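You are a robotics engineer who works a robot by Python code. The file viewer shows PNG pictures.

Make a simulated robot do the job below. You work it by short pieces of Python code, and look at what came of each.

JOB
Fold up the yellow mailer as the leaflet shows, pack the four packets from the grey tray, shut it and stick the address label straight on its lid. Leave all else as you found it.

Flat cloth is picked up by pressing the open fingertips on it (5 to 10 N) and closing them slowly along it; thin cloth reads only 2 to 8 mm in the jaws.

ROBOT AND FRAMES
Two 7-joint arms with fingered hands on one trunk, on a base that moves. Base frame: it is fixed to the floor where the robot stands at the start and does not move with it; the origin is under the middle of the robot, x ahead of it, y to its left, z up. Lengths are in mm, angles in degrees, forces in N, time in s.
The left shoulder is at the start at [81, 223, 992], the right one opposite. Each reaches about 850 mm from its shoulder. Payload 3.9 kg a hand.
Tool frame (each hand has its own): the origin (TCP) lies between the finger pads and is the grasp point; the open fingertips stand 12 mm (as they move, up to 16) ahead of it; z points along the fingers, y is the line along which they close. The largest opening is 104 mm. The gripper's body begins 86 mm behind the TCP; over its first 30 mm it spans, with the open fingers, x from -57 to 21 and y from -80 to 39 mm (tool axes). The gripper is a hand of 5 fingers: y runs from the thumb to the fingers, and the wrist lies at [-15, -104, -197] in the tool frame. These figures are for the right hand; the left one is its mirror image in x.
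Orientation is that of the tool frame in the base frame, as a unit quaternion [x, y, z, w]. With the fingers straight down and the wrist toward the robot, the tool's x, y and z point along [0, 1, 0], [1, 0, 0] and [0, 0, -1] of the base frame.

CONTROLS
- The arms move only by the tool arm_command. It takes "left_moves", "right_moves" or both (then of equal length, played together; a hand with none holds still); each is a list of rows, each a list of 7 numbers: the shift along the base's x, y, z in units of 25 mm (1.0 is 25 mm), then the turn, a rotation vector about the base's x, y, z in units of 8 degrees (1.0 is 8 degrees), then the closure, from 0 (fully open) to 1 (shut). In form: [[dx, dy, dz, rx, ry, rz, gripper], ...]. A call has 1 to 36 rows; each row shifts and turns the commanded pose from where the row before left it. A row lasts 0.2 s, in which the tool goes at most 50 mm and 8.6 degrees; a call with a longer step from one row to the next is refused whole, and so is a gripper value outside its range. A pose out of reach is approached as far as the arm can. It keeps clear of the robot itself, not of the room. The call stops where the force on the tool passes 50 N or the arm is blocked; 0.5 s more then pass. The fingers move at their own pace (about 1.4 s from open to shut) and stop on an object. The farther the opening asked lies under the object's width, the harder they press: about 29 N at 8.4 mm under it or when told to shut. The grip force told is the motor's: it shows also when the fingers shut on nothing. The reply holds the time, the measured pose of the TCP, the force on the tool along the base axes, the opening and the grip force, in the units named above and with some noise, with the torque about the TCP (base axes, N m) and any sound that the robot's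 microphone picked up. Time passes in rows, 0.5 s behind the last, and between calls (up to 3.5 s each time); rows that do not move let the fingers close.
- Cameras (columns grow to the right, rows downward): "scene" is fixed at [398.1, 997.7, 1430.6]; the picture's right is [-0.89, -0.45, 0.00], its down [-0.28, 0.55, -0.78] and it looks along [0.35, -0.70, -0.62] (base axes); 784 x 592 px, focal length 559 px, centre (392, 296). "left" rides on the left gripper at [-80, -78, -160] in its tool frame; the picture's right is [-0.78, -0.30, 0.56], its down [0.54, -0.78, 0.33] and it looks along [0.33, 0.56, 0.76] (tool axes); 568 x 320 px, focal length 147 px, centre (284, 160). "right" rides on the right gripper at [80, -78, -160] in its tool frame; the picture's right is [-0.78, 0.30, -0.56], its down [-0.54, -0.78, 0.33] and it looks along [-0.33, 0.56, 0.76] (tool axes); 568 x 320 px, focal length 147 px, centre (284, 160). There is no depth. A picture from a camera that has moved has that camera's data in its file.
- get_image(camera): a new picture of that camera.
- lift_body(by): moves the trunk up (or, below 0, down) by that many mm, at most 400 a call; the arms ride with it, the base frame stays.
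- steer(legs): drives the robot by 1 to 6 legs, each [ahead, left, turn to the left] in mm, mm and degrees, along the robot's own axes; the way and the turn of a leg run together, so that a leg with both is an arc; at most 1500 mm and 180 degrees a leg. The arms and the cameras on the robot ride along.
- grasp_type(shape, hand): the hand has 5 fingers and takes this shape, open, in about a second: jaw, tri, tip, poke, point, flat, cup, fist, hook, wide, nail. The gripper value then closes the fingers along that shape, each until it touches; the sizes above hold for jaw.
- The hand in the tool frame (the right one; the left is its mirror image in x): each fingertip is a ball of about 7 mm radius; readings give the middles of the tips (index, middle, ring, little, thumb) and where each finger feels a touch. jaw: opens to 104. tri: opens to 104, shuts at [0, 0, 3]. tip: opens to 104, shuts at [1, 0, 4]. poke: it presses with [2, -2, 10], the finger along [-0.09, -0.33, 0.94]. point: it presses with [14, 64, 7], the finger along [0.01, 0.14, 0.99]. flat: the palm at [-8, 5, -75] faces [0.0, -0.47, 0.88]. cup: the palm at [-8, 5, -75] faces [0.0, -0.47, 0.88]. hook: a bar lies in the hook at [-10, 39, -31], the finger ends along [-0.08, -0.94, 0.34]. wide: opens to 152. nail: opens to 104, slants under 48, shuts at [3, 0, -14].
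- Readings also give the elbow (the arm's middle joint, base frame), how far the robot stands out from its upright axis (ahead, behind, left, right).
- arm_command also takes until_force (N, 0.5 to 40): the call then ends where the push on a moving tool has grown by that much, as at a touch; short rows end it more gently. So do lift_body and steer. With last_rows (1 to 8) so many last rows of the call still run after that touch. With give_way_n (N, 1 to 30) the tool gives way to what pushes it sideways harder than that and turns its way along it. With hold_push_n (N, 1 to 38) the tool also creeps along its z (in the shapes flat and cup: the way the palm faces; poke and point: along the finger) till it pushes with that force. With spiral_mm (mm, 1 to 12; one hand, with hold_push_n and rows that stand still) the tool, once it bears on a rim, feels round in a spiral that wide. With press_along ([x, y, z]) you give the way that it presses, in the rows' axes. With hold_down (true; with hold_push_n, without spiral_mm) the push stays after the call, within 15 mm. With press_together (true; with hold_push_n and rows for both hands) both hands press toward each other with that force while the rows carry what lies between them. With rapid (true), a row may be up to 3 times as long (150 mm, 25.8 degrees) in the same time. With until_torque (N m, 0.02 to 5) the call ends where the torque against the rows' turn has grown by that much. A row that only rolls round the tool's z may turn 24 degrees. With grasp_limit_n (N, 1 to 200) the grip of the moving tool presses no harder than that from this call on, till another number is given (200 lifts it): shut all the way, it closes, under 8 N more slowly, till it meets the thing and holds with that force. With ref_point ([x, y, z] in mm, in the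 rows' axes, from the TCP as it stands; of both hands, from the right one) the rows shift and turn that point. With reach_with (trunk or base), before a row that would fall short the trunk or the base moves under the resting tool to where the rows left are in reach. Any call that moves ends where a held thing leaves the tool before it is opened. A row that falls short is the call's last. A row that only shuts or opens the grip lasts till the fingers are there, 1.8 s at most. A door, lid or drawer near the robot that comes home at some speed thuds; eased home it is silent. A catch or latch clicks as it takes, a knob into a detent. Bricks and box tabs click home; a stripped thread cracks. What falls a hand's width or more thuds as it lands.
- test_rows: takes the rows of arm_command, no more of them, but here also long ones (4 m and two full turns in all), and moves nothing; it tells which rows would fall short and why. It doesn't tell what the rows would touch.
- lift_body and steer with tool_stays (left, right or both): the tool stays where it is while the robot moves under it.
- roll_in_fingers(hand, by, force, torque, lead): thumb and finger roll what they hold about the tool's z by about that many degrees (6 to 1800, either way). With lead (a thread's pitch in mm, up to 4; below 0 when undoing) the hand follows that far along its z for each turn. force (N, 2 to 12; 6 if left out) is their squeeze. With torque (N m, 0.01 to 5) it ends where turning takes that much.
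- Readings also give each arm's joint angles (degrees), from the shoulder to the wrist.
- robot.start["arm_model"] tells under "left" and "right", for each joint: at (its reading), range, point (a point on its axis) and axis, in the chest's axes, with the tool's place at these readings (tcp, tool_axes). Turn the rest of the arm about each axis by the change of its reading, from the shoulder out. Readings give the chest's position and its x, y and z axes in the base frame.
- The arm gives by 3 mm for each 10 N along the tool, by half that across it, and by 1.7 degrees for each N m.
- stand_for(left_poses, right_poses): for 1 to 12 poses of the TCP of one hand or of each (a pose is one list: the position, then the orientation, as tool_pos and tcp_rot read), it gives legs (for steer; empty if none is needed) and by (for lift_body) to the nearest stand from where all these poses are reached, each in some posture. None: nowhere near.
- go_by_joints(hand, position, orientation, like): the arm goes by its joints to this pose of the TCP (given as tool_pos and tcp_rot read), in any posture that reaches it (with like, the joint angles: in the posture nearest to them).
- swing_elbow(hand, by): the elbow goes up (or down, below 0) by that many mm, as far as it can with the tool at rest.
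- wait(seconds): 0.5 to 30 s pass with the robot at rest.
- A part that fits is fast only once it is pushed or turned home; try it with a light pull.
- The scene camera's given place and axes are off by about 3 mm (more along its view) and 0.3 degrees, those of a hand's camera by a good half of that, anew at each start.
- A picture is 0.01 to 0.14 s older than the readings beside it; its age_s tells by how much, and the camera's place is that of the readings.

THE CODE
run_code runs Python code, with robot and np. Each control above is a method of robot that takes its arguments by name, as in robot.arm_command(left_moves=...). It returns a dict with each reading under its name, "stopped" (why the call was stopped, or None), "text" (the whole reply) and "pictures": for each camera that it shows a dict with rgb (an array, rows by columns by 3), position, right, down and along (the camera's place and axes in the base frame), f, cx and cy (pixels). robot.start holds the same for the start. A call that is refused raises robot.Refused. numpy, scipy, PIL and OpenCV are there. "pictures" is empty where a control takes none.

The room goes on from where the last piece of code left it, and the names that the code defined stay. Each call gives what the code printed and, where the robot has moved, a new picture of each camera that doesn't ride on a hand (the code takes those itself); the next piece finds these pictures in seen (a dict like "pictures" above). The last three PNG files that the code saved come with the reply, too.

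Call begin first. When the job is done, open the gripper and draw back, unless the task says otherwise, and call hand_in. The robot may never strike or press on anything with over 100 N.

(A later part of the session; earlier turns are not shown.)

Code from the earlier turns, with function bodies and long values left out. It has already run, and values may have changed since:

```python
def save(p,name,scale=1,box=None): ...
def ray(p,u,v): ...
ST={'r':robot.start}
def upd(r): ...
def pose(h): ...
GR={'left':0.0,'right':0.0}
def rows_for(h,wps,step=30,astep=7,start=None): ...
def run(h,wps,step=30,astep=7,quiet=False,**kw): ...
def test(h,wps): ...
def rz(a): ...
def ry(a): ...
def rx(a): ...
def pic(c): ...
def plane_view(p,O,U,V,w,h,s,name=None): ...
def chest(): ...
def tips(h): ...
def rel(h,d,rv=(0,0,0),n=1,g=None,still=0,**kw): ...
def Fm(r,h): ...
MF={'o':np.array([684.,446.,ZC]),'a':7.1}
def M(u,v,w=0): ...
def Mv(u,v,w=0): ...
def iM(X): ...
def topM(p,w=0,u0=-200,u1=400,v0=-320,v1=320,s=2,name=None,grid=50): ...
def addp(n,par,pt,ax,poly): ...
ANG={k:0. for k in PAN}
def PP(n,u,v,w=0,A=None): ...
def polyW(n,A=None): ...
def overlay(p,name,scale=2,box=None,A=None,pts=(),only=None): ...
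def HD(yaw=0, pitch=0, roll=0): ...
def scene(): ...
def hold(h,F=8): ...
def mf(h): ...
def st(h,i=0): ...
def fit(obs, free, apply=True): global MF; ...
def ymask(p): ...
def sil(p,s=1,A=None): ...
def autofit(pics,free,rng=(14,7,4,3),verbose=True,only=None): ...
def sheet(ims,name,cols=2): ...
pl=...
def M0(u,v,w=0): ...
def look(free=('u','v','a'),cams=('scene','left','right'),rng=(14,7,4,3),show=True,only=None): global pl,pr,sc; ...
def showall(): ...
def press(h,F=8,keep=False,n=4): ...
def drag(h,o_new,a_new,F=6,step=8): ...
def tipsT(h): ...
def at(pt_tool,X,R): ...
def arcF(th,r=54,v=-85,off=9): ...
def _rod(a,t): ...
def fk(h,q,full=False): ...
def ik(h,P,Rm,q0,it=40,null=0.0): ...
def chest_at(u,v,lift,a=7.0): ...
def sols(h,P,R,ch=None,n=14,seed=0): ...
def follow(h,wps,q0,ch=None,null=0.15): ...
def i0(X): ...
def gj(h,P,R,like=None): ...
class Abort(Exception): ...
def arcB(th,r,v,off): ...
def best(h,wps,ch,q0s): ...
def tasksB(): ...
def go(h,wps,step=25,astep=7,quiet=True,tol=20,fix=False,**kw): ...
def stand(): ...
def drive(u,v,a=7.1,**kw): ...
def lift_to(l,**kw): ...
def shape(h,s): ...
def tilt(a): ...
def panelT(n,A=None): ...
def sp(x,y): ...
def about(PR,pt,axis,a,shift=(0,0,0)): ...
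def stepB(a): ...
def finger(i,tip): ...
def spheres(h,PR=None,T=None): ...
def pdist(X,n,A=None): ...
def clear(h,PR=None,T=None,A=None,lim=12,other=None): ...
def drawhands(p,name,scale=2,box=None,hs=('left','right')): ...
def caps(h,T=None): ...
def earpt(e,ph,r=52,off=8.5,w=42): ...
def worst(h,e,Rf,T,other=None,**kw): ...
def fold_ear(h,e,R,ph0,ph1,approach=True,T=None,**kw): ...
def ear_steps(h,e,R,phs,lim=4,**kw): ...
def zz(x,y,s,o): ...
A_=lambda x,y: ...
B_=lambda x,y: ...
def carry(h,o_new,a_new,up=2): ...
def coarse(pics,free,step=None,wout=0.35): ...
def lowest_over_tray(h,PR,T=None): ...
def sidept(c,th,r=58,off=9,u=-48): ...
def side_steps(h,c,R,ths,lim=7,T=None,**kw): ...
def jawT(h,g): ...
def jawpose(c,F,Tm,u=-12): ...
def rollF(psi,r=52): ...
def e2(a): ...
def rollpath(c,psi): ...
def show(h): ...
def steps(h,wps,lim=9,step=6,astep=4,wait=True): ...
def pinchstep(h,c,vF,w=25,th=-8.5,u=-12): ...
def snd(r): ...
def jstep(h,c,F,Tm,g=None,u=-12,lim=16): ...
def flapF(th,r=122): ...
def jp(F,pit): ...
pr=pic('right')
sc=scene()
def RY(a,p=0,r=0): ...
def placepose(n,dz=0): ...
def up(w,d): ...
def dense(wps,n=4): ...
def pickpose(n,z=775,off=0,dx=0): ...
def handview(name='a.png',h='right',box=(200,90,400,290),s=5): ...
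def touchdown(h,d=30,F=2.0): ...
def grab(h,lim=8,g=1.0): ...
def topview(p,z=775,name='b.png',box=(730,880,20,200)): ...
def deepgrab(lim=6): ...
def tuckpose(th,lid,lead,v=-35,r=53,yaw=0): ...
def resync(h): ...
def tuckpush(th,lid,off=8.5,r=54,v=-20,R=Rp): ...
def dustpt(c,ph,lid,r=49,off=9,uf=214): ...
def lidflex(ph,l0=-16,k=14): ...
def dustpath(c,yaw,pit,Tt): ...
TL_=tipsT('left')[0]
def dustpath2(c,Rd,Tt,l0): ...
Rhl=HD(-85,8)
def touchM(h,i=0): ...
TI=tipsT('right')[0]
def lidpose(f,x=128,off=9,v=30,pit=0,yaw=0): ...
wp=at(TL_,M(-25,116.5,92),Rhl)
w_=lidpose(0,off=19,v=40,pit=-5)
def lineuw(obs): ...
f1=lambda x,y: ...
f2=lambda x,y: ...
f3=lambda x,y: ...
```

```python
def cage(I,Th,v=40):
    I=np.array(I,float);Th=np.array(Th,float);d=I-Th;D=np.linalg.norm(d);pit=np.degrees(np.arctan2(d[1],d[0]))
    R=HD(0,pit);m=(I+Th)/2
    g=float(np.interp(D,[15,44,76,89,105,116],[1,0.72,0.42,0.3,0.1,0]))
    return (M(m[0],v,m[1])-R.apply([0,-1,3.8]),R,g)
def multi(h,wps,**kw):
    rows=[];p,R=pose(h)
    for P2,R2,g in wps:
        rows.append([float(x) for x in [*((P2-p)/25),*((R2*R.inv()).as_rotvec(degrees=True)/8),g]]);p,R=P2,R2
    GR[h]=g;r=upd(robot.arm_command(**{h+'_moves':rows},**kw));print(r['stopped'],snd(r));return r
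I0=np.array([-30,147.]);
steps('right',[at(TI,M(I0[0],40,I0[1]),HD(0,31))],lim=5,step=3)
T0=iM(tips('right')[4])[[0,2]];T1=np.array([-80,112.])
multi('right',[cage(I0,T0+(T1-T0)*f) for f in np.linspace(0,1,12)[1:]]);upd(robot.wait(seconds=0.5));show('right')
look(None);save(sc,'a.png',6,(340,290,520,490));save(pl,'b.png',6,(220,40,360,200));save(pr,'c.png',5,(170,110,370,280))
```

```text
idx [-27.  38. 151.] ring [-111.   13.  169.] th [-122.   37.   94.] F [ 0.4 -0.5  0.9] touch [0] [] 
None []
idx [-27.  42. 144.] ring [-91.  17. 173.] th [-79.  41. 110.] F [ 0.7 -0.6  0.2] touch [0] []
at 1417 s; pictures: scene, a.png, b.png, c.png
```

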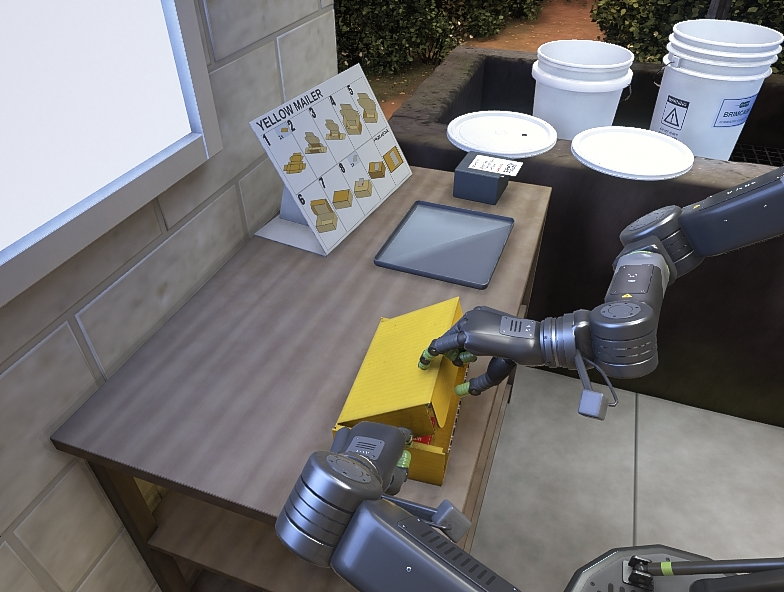

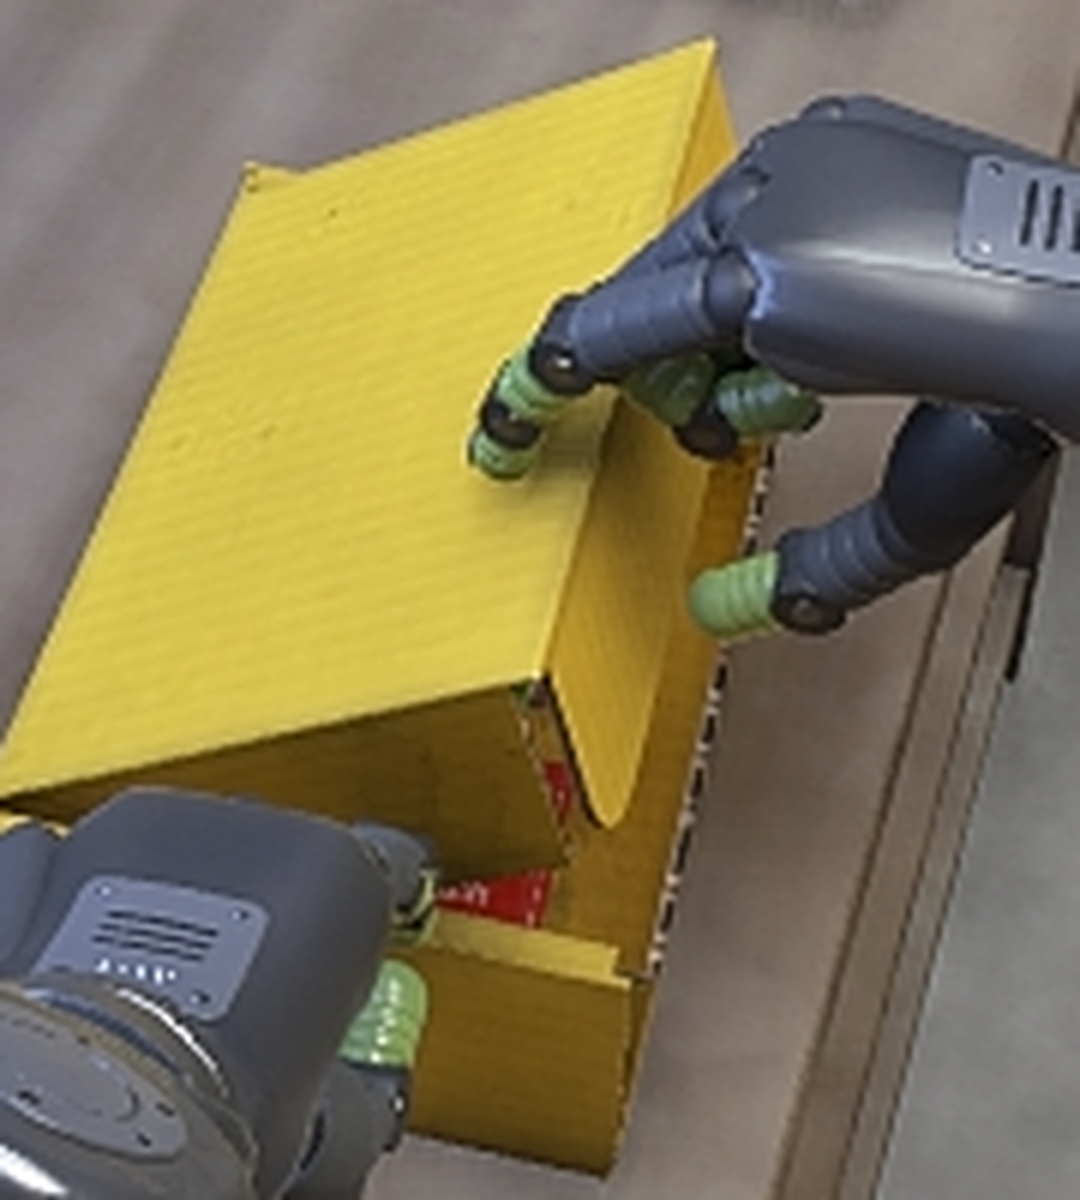

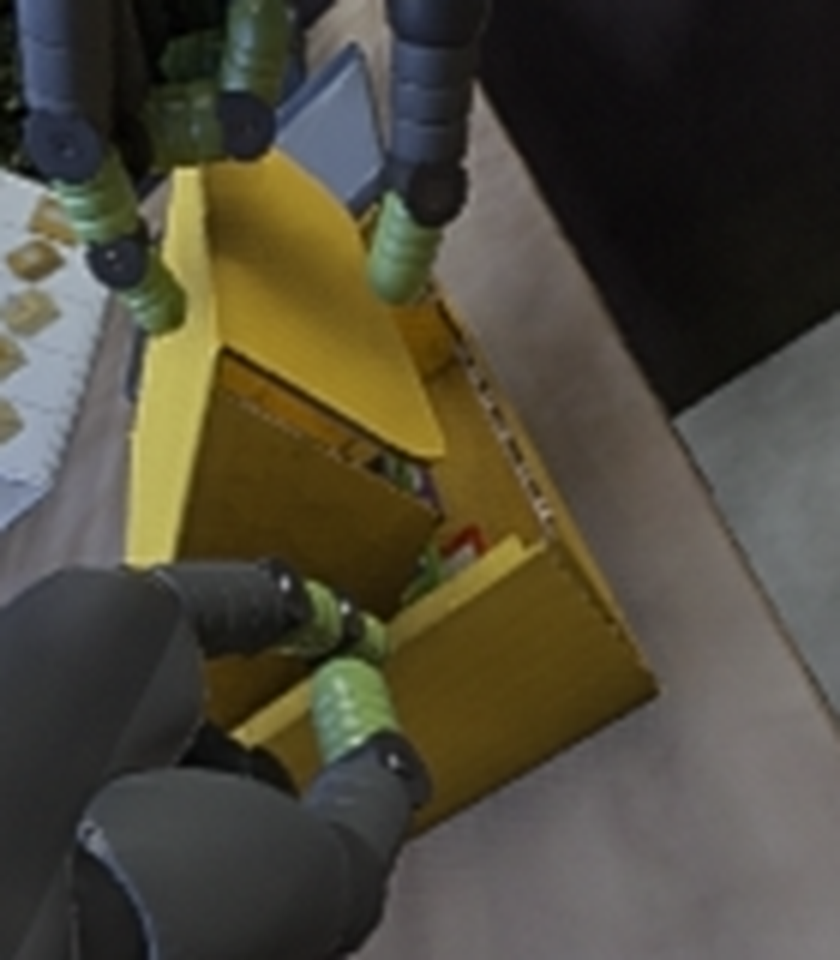

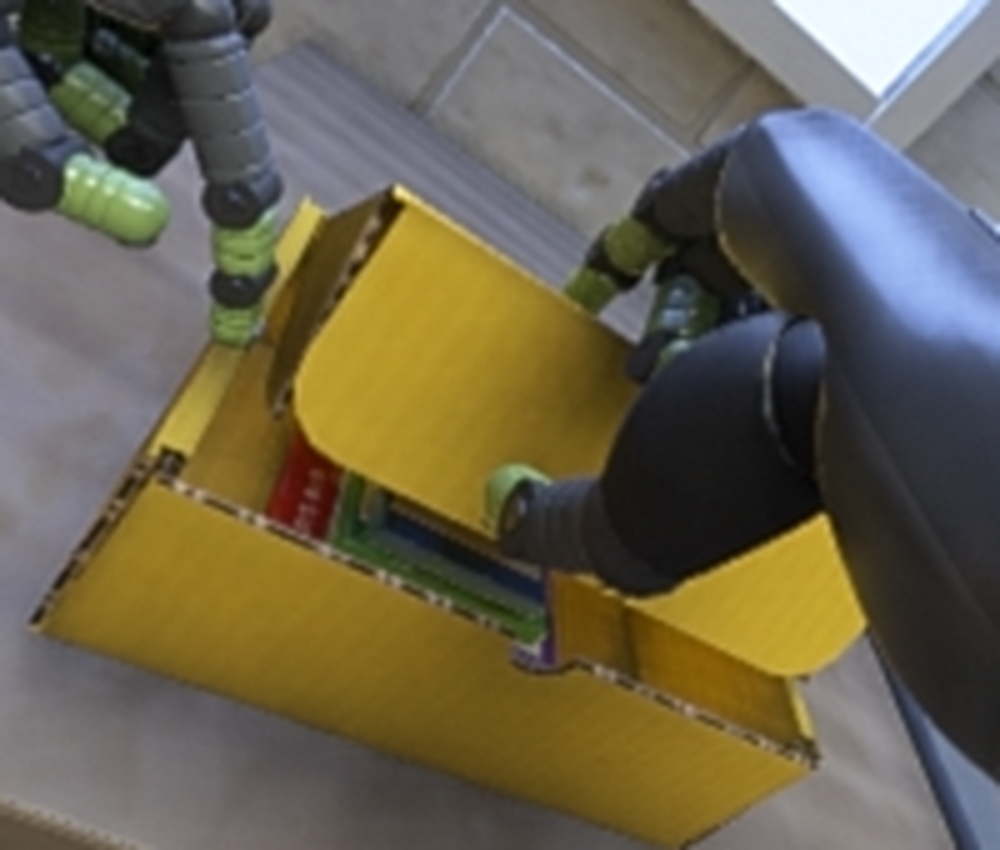

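```python
f1=lambda x,y:(sc,340+x/6,290+y/6);f2=lambda x,y:(pl,220+x/6,40+y/6);f3=lambda x,y:(pr,170+x/5,110+y/5)
tp=lineuw([f1(650,700),f2(418,365),f3(420,500)]);wl_=lineuw([f1(703,750),f2(490,390),f3(350,562)]);hg=lineuw([f1(565,590),f2(215,280),f3(490,242)])
print('tip',tp,'wall',wl_,'hinge',hg)
H0=np.array([75,73.]);print('radius tip',np.linalg.norm(tp[0]-H0),'wall',np.linalg.norm(wl_[0]-H0),'hinge',np.linalg.norm(hg[0]-H0))
```

```text
tip (array([-65.3,  87.4]), array([-0.3,  0.4, -0.1])) wall (array([-77.7,  71.8]), array([-0.5,  0.6, -0.1])) hinge (array([-49.7, 152.4]), array([-0.1,  0.2, -0.1]))
radius tip 141.0370518693581 wall 152.70471505490588 hinge 147.83250657416318
at 1417 s; pictures: none, as the robot has not moved
```

```python
TI=tipsT('right')[0]
def lidp(lam,x=128,off=8,pit=30,v=40):
    t=np.radians(lam);return at(TI,M(75-x*np.cos(t)+off*np.sin(t),v,73+x*np.sin(t)+off*np.cos(t)),HD(0,pit))
steps('right',[lidp(l,pit=p_) for l,p_ in ((27,31),(22,28),(16,25),(10,22),(5,20))],lim=6,step=3,astep=2)
ANG['lid']=86;ANG['T']=104
look(None);save(sc,'a.png',6,(340,290,520,490));save(pl,'b.png',6,(220,40,360,200));save(pr,'c.png',5,(170,110,370,280))
```

```text
idx [-35.  41. 139.] ring [-98.  15. 172.] th [-89.  40. 109.] F [ 0.9 -0.1  0.4] touch [0] [] 
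idx [-42.  38. 129.] ring [-102.   14.  165.] th [-97.  38. 101.] F [0.3 0.1 1.1] touch [0] [] 
idx [-45.  40. 116.] ring [-103.   15.  155.] th [-101.   40.   92.] F [ 0.3 -0.8  0.8] touch [0] [] 
idx [-49.  39. 105.] ring [-106.   15.  146.] th [-108.   40.   82.] F [ 0.9 -0.2  0.6] touch [0] [] 
idx [-53.  38.  91.] ring [-107.   14.  135.] th [-111.   39.   71.] F [0.2 0.6 0.9] touch [0] []
at 1427 s; pictures: scene, a.png, b.png, c.png
```

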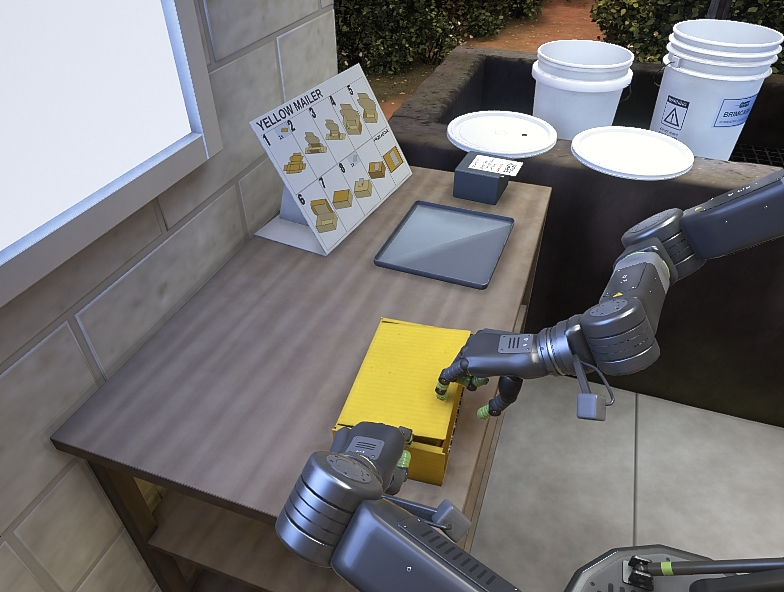

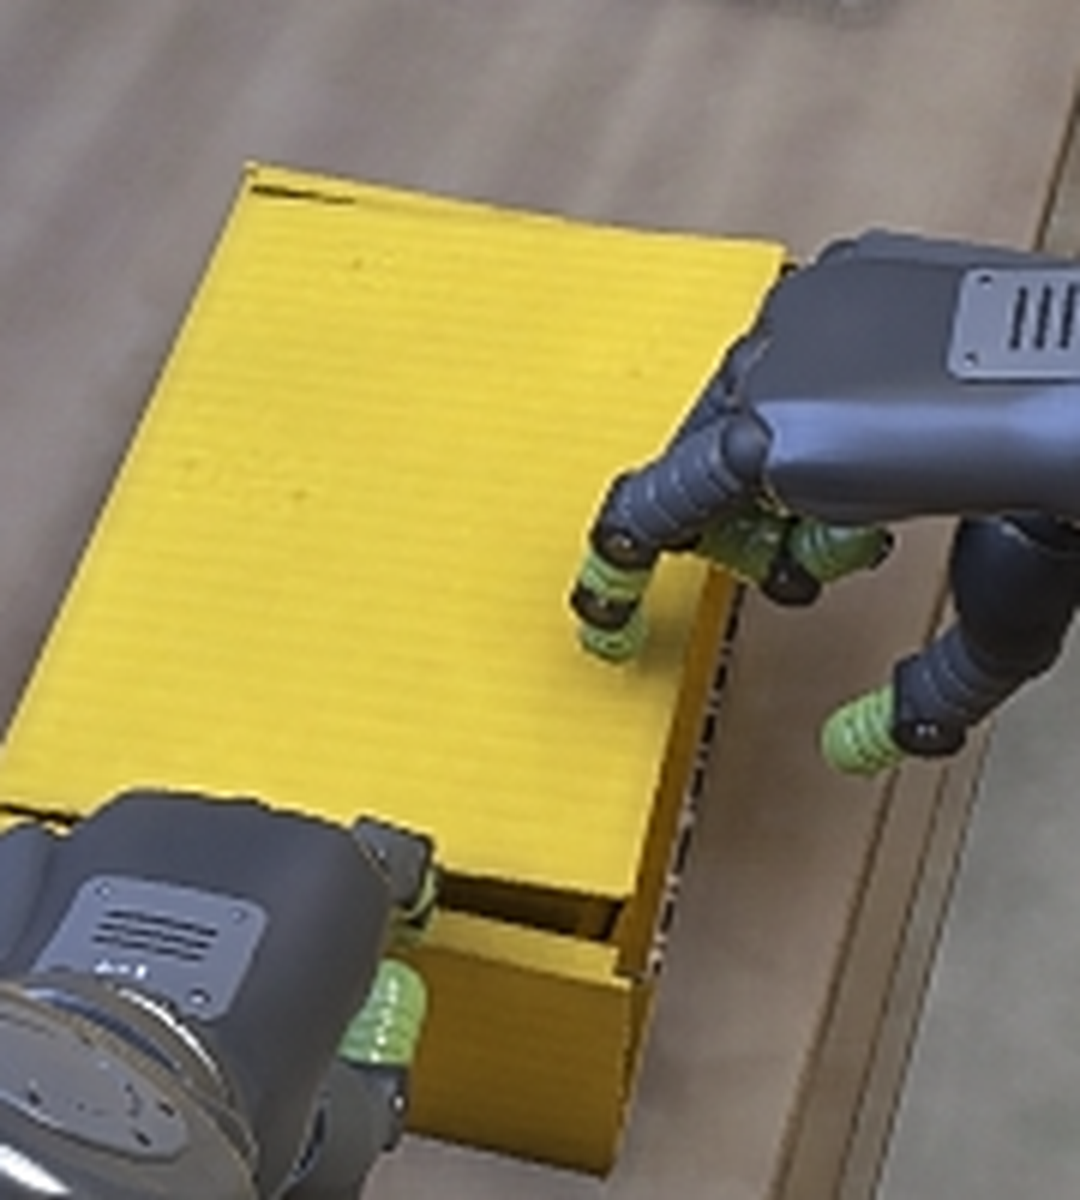

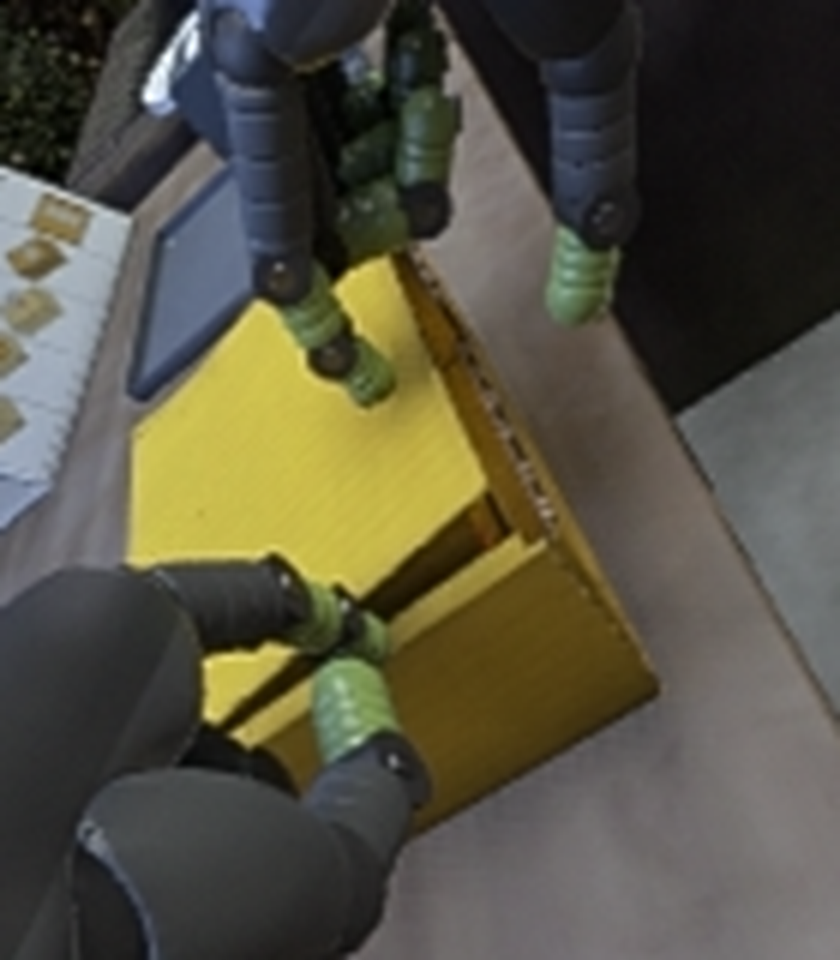

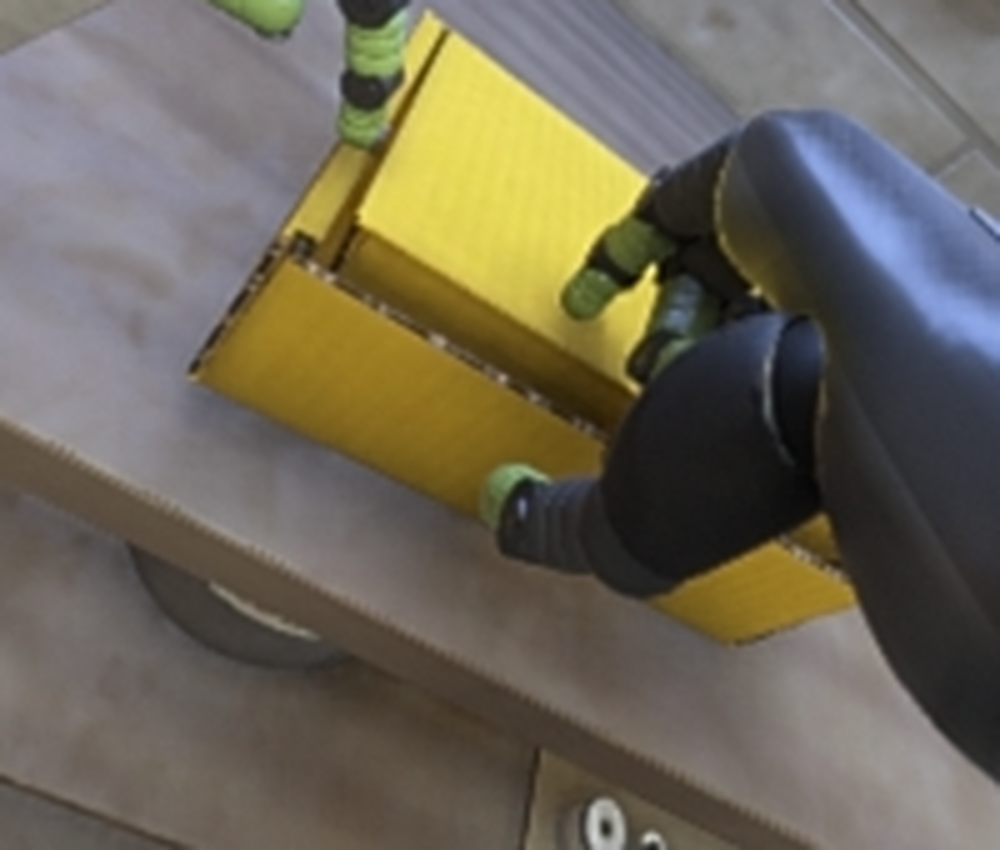

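```python
try: steps('right',[lidp(l,pit=20) for l in (2.5,0.5,-1.5,-3)],lim=4,step=2,astep=2)
except Abort as e: print(e)
print(touchM('right'))
look(None);save(sc,'a.png',6,(340,290,520,490));save(pl,'b.png',6,(220,40,360,200));save(pr,'c.png',5,(170,110,370,280))
```

```text
idx [-54.  40.  87.] ring [-108.   15.  131.] th [-112.   39.   67.] F [-0.4  0.1  1.1] touch [0] [] 
idx [-52.  41.  82.] ring [-106.   15.  126.] th [-110.   40.   62.] F [-0.2  0.5  0.7] touch [0] [] 
idx [-53.  39.  79.] ring [-108.   15.  123.] th [-111.   39.   59.] F [ 0.9 -0.1  1.1] touch [0] [] 
idx [-53.  41.  74.] ring [-107.   15.  118.] th [-111.   40.   54.] F [ 0.2 -0.3  1.2] touch [0] [] 
[-47.9  42.5  67. ]
at 1433 s; pictures: scene, a.png, b.png, c.png
```

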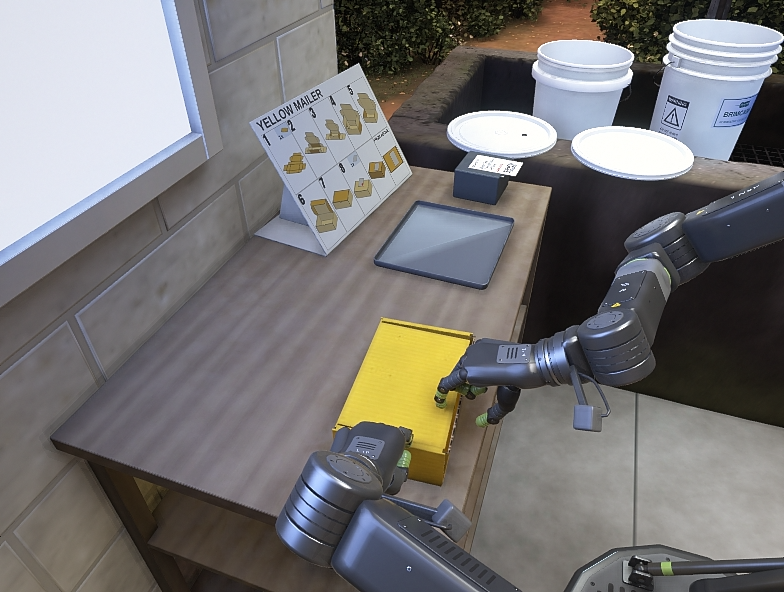

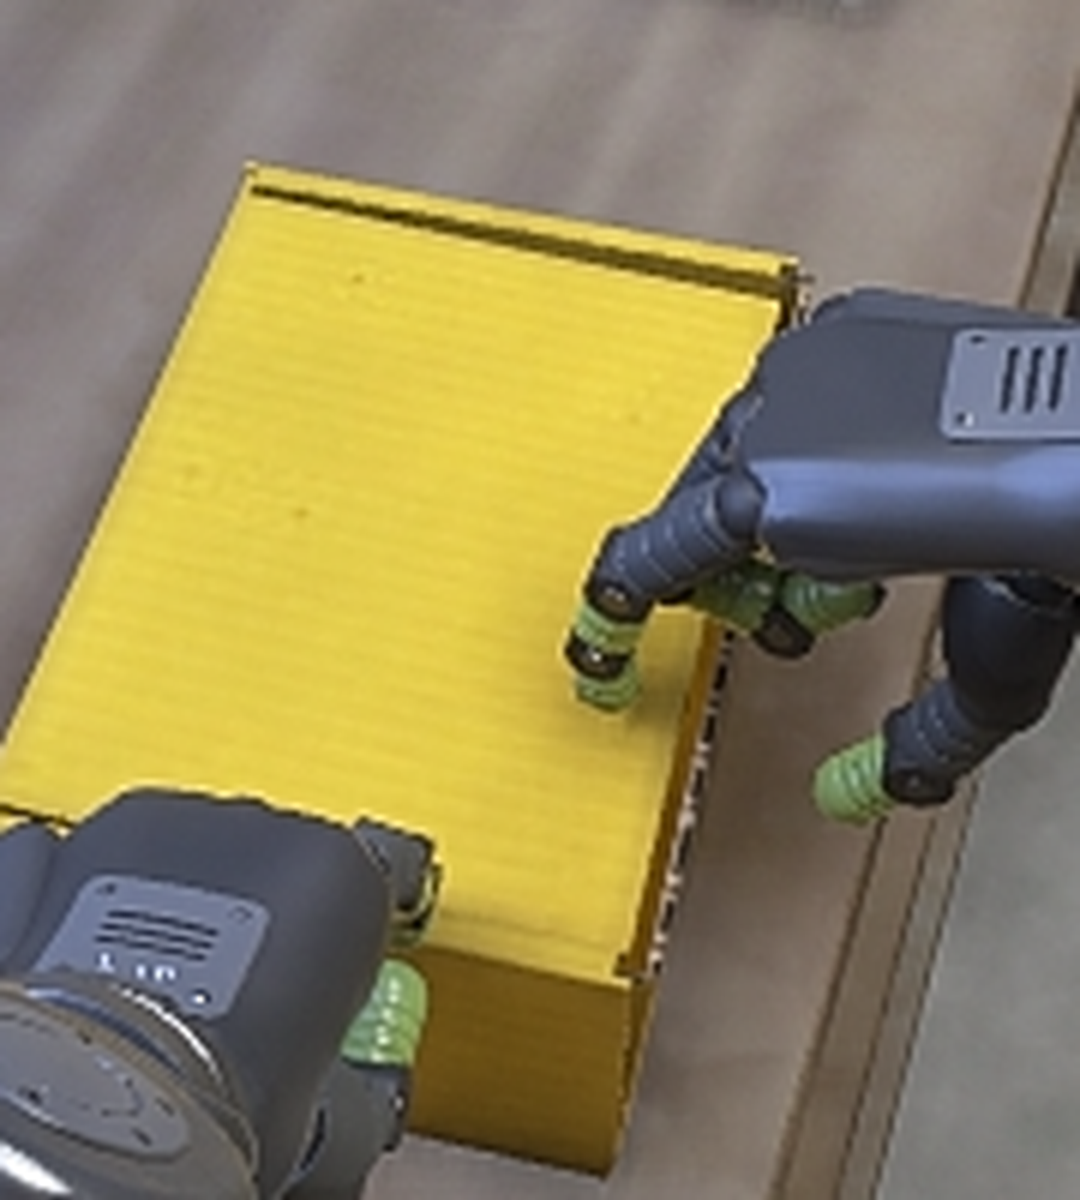

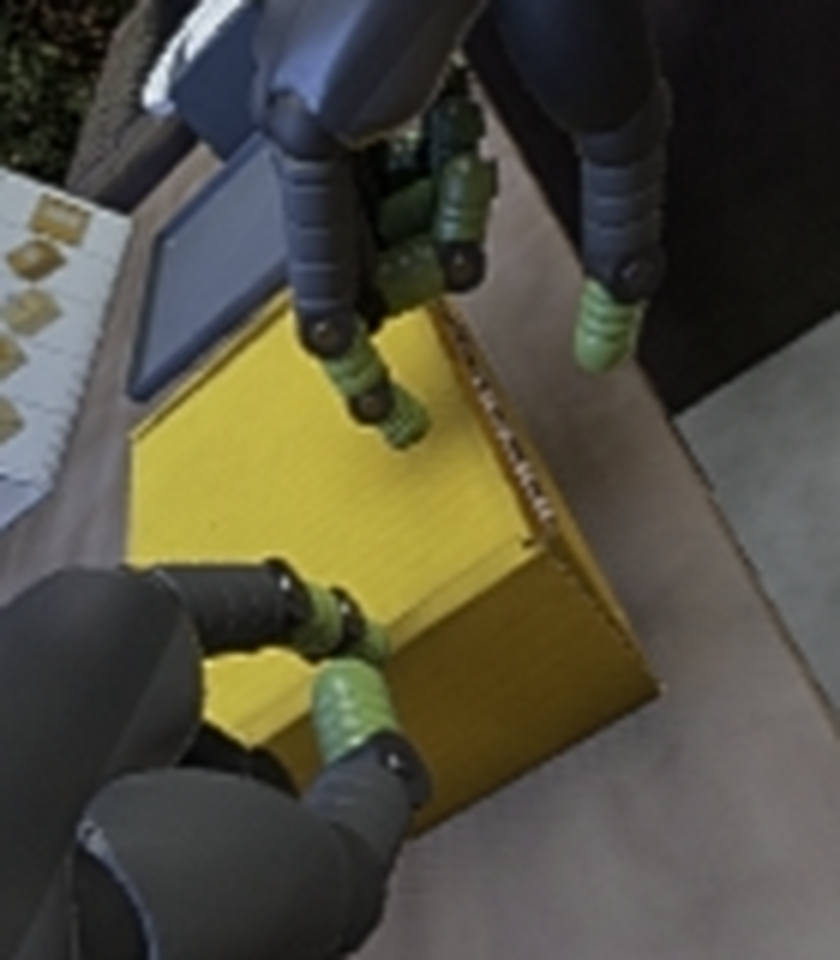

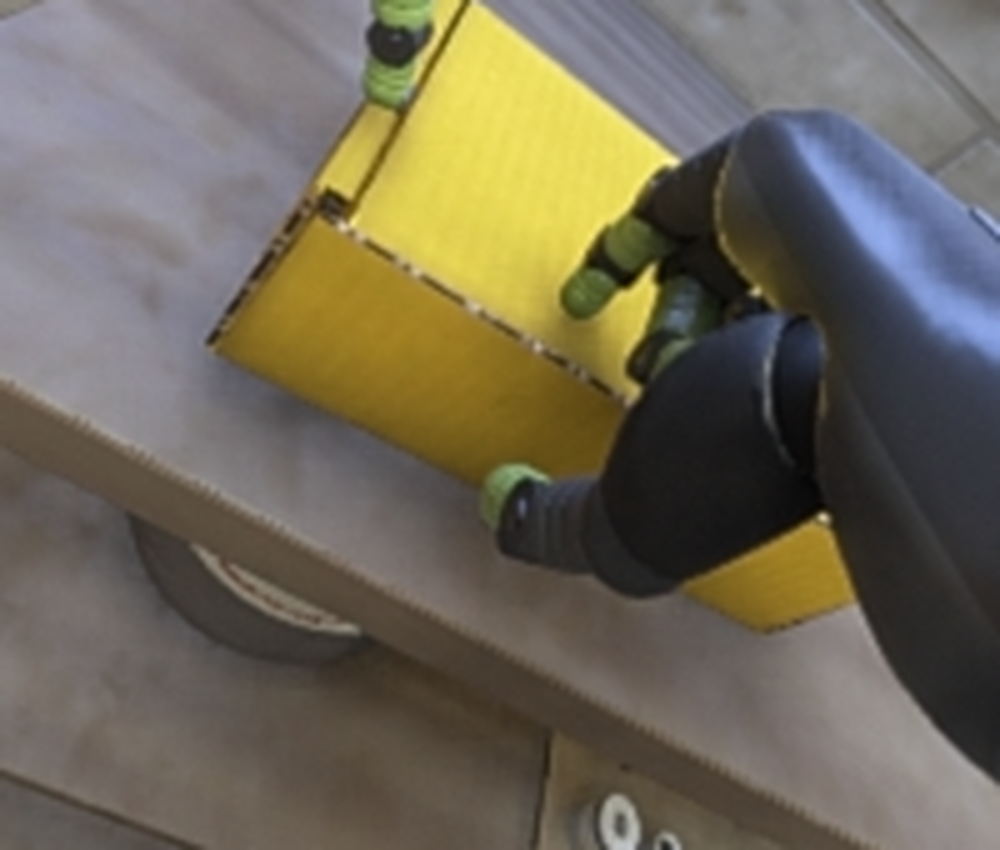

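```python
r=run('right',[(pose('right')[0]+[0,0,-8],None)],step=1.5,until_force=2.0,quiet=True);print(r['stopped'],snd(r));show('right')
for i in range(2):
    r=upd(robot.wait(seconds=10));print(snd(r));show('right')
steps('right',[lidp(l,pit=20) for l in (0,3,7,12,18)],lim=6,step=2,astep=2)
look(None);save(sc,'a.png',6,(340,290,520,490));save(pl,'b.png',6,(220,40,360,200));save(pr,'c.png',5,(170,110,370,280))
```

```text
stopped in row 5 (right hand): the force on the tool changed by as much as was asked; the commanded pose now lies on the row's line, as far along as the tool got []
idx [-52.  40.  72.] ring [-107.   15.  115.] th [-110.   40.   51.] F [-0.3  0.4  1.5] touch [0] [] 
[]
idx [-53.  39.  72.] ring [-108.   15.  116.] th [-111.   39.   52.] F [-0.2 -0.1  1.5] touch [0] [] 
[]
idx [-53.  37.  71.] ring [-108.   13.  116.] th [-111.   38.   52.] F [-0.1  0.1  1.5] touch [0] [] 
idx [-53.  41.  81.] ring [-108.   16.  124.] th [-112.   41.   61.] F [ 0.3 -0.7  0.4] touch [0] [] 
idx [-53.  38.  90.] ring [-108.   15.  133.] th [-112.   39.   69.] F [0.1 0.3 0.2] touch [0] [] 
idx [-51.  39.  96.] ring [-106.   15.  139.] th [-110.   39.   76.] F [0.1 0.1 0.5] touch [] [] 
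idx [-47.  39. 108.] ring [-101.   15.  151.] th [-105.   39.   87.] F [ 0.2 -0.  -0.3] touch [] [] 
idx [-46.  40. 120.] ring [-101.   16.  163.] th [-104.   40.   99.] F [-0.1  0.1  0.4] touch [] []
at 1465 s; pictures: scene, a.png, b.png, c.png
```

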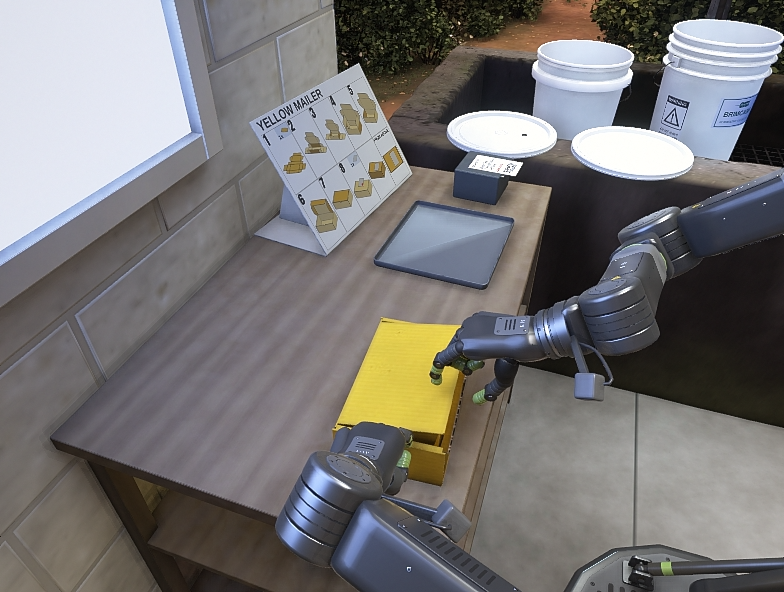

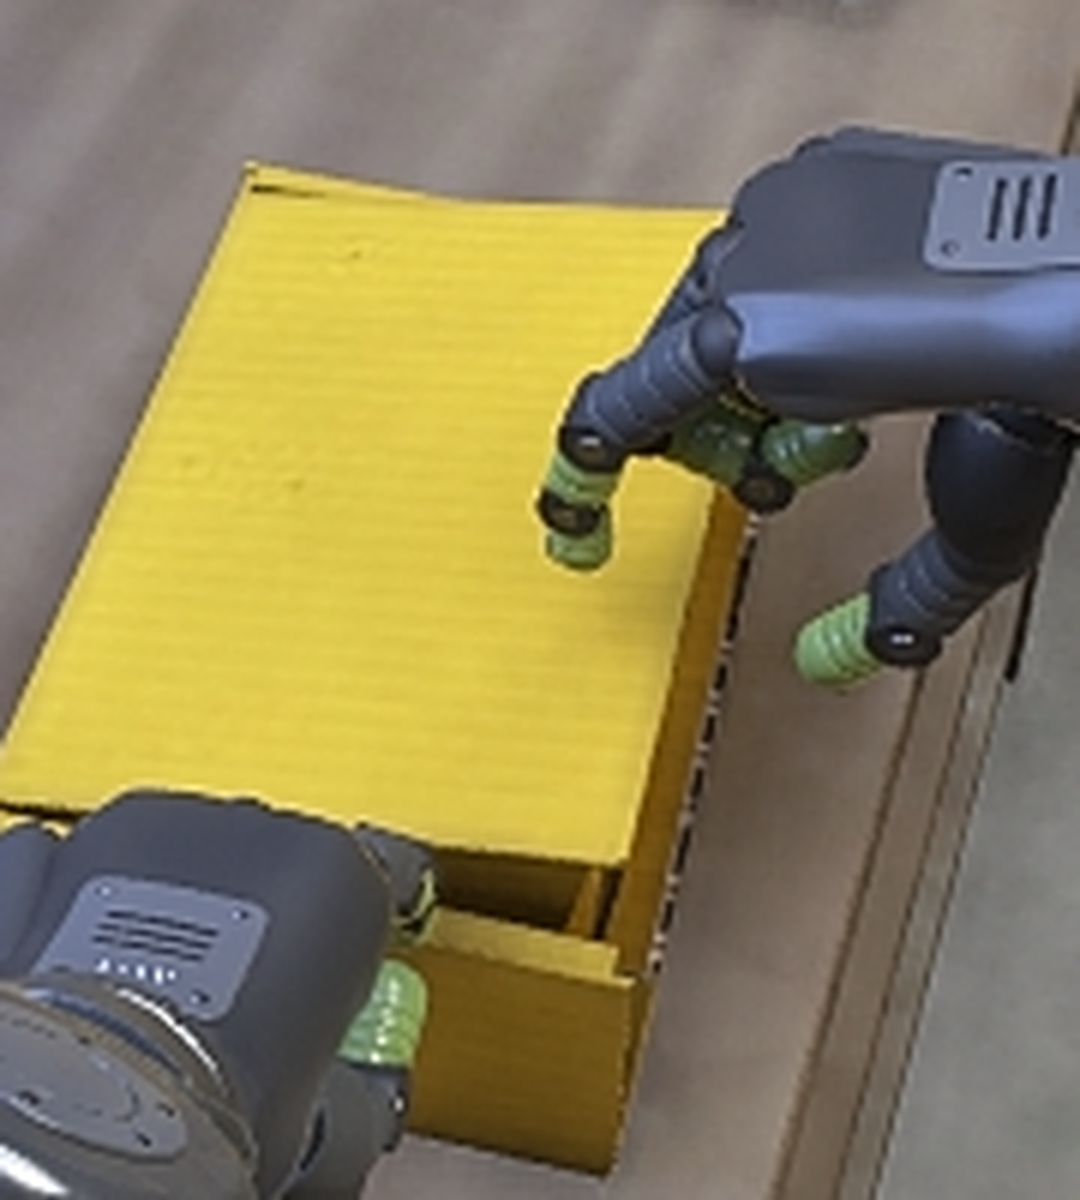

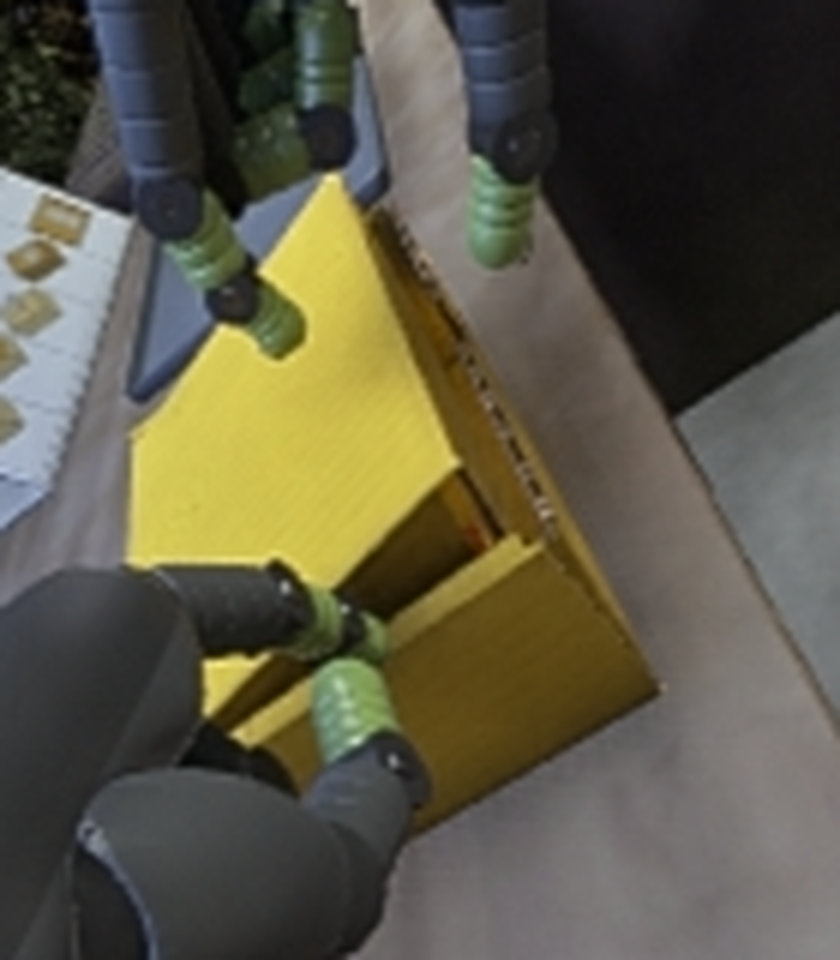

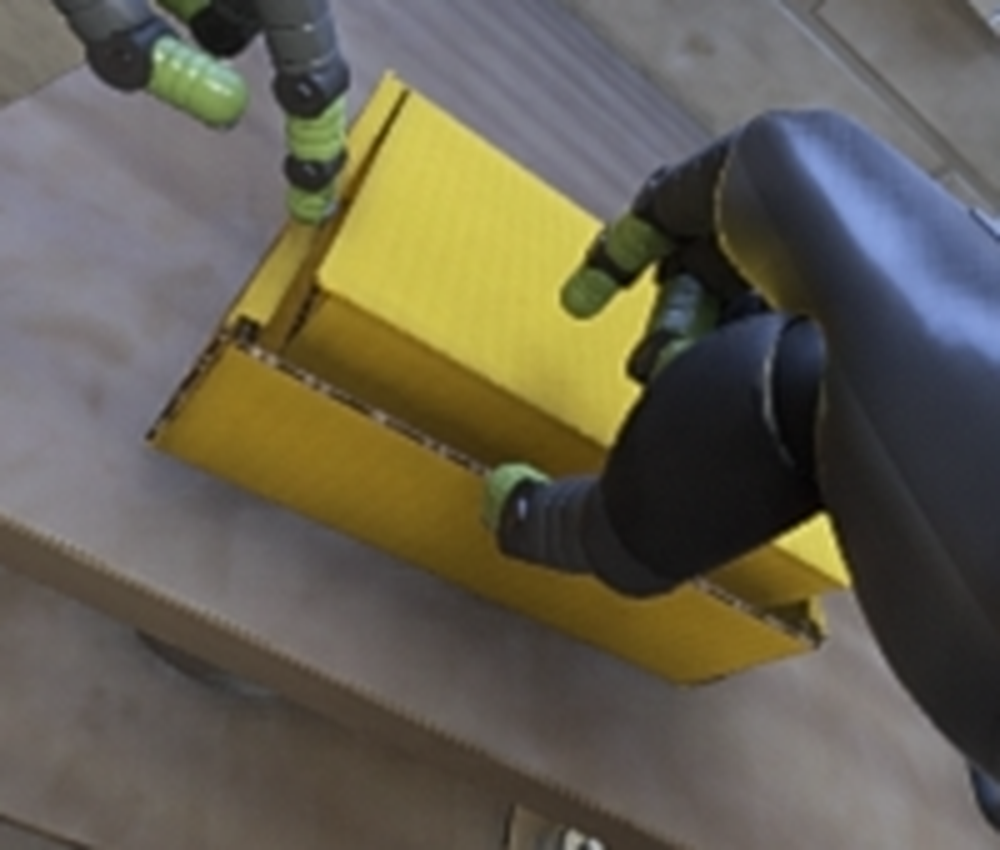

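```python
import inspect
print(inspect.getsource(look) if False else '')
sc=scene(); pl=pic('left'); pr=pic('right')
save(sc,'a_sc.png',6,(340,290,520,490))
save(pl,'a_pl.png',3)
save(pr,'a_pr.png',3)
print(ST['r']['text'])
print(MF, ANG)
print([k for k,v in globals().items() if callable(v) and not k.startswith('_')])
```

```text
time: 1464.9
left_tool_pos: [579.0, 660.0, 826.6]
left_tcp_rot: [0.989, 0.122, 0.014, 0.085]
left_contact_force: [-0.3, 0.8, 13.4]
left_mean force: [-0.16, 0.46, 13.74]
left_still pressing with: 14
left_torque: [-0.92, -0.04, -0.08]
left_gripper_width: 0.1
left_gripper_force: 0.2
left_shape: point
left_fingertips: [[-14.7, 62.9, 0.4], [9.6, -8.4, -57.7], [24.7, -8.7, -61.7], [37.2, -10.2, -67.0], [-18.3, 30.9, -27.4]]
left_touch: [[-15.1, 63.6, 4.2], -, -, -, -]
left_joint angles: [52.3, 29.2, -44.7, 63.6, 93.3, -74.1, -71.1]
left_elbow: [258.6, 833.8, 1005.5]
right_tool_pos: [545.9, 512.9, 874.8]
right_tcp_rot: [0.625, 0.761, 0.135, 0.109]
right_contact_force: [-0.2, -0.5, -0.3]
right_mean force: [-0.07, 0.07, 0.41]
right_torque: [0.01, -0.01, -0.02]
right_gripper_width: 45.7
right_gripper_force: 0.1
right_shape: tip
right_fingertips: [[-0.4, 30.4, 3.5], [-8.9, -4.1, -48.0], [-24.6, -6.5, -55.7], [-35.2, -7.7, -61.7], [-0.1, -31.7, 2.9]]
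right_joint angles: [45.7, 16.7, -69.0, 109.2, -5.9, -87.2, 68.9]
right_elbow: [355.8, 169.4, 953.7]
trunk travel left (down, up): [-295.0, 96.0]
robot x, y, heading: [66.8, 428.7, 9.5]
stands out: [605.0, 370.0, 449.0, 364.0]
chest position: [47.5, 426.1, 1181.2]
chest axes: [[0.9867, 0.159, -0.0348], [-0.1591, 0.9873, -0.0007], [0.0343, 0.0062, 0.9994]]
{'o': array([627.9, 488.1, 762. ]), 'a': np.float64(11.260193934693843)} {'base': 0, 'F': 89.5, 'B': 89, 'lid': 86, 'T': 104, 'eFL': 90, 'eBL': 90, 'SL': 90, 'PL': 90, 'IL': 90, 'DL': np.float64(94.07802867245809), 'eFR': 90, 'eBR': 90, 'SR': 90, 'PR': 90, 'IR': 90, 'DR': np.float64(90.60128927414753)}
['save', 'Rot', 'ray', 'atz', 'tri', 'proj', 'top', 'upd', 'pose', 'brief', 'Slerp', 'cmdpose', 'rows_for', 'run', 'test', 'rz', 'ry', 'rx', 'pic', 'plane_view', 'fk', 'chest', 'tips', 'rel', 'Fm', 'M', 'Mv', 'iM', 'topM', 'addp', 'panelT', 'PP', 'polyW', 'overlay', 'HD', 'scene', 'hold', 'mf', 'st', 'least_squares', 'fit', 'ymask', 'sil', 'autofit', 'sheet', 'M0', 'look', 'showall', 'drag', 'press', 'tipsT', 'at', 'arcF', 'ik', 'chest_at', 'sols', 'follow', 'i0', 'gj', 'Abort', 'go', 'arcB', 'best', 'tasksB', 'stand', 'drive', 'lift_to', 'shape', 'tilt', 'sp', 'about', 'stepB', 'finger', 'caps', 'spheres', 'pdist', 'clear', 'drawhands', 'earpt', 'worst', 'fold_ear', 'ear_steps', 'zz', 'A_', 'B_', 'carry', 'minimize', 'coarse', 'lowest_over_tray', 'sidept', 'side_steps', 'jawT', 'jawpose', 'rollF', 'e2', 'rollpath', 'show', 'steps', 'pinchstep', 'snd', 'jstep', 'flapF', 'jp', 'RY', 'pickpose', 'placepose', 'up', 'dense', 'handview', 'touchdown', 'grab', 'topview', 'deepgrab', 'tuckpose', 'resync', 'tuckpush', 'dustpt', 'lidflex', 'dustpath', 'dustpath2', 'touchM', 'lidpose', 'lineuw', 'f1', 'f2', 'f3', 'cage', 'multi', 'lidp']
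at 1465 s; pictures: a_sc.png, a_pl.png, a_pr.png
```

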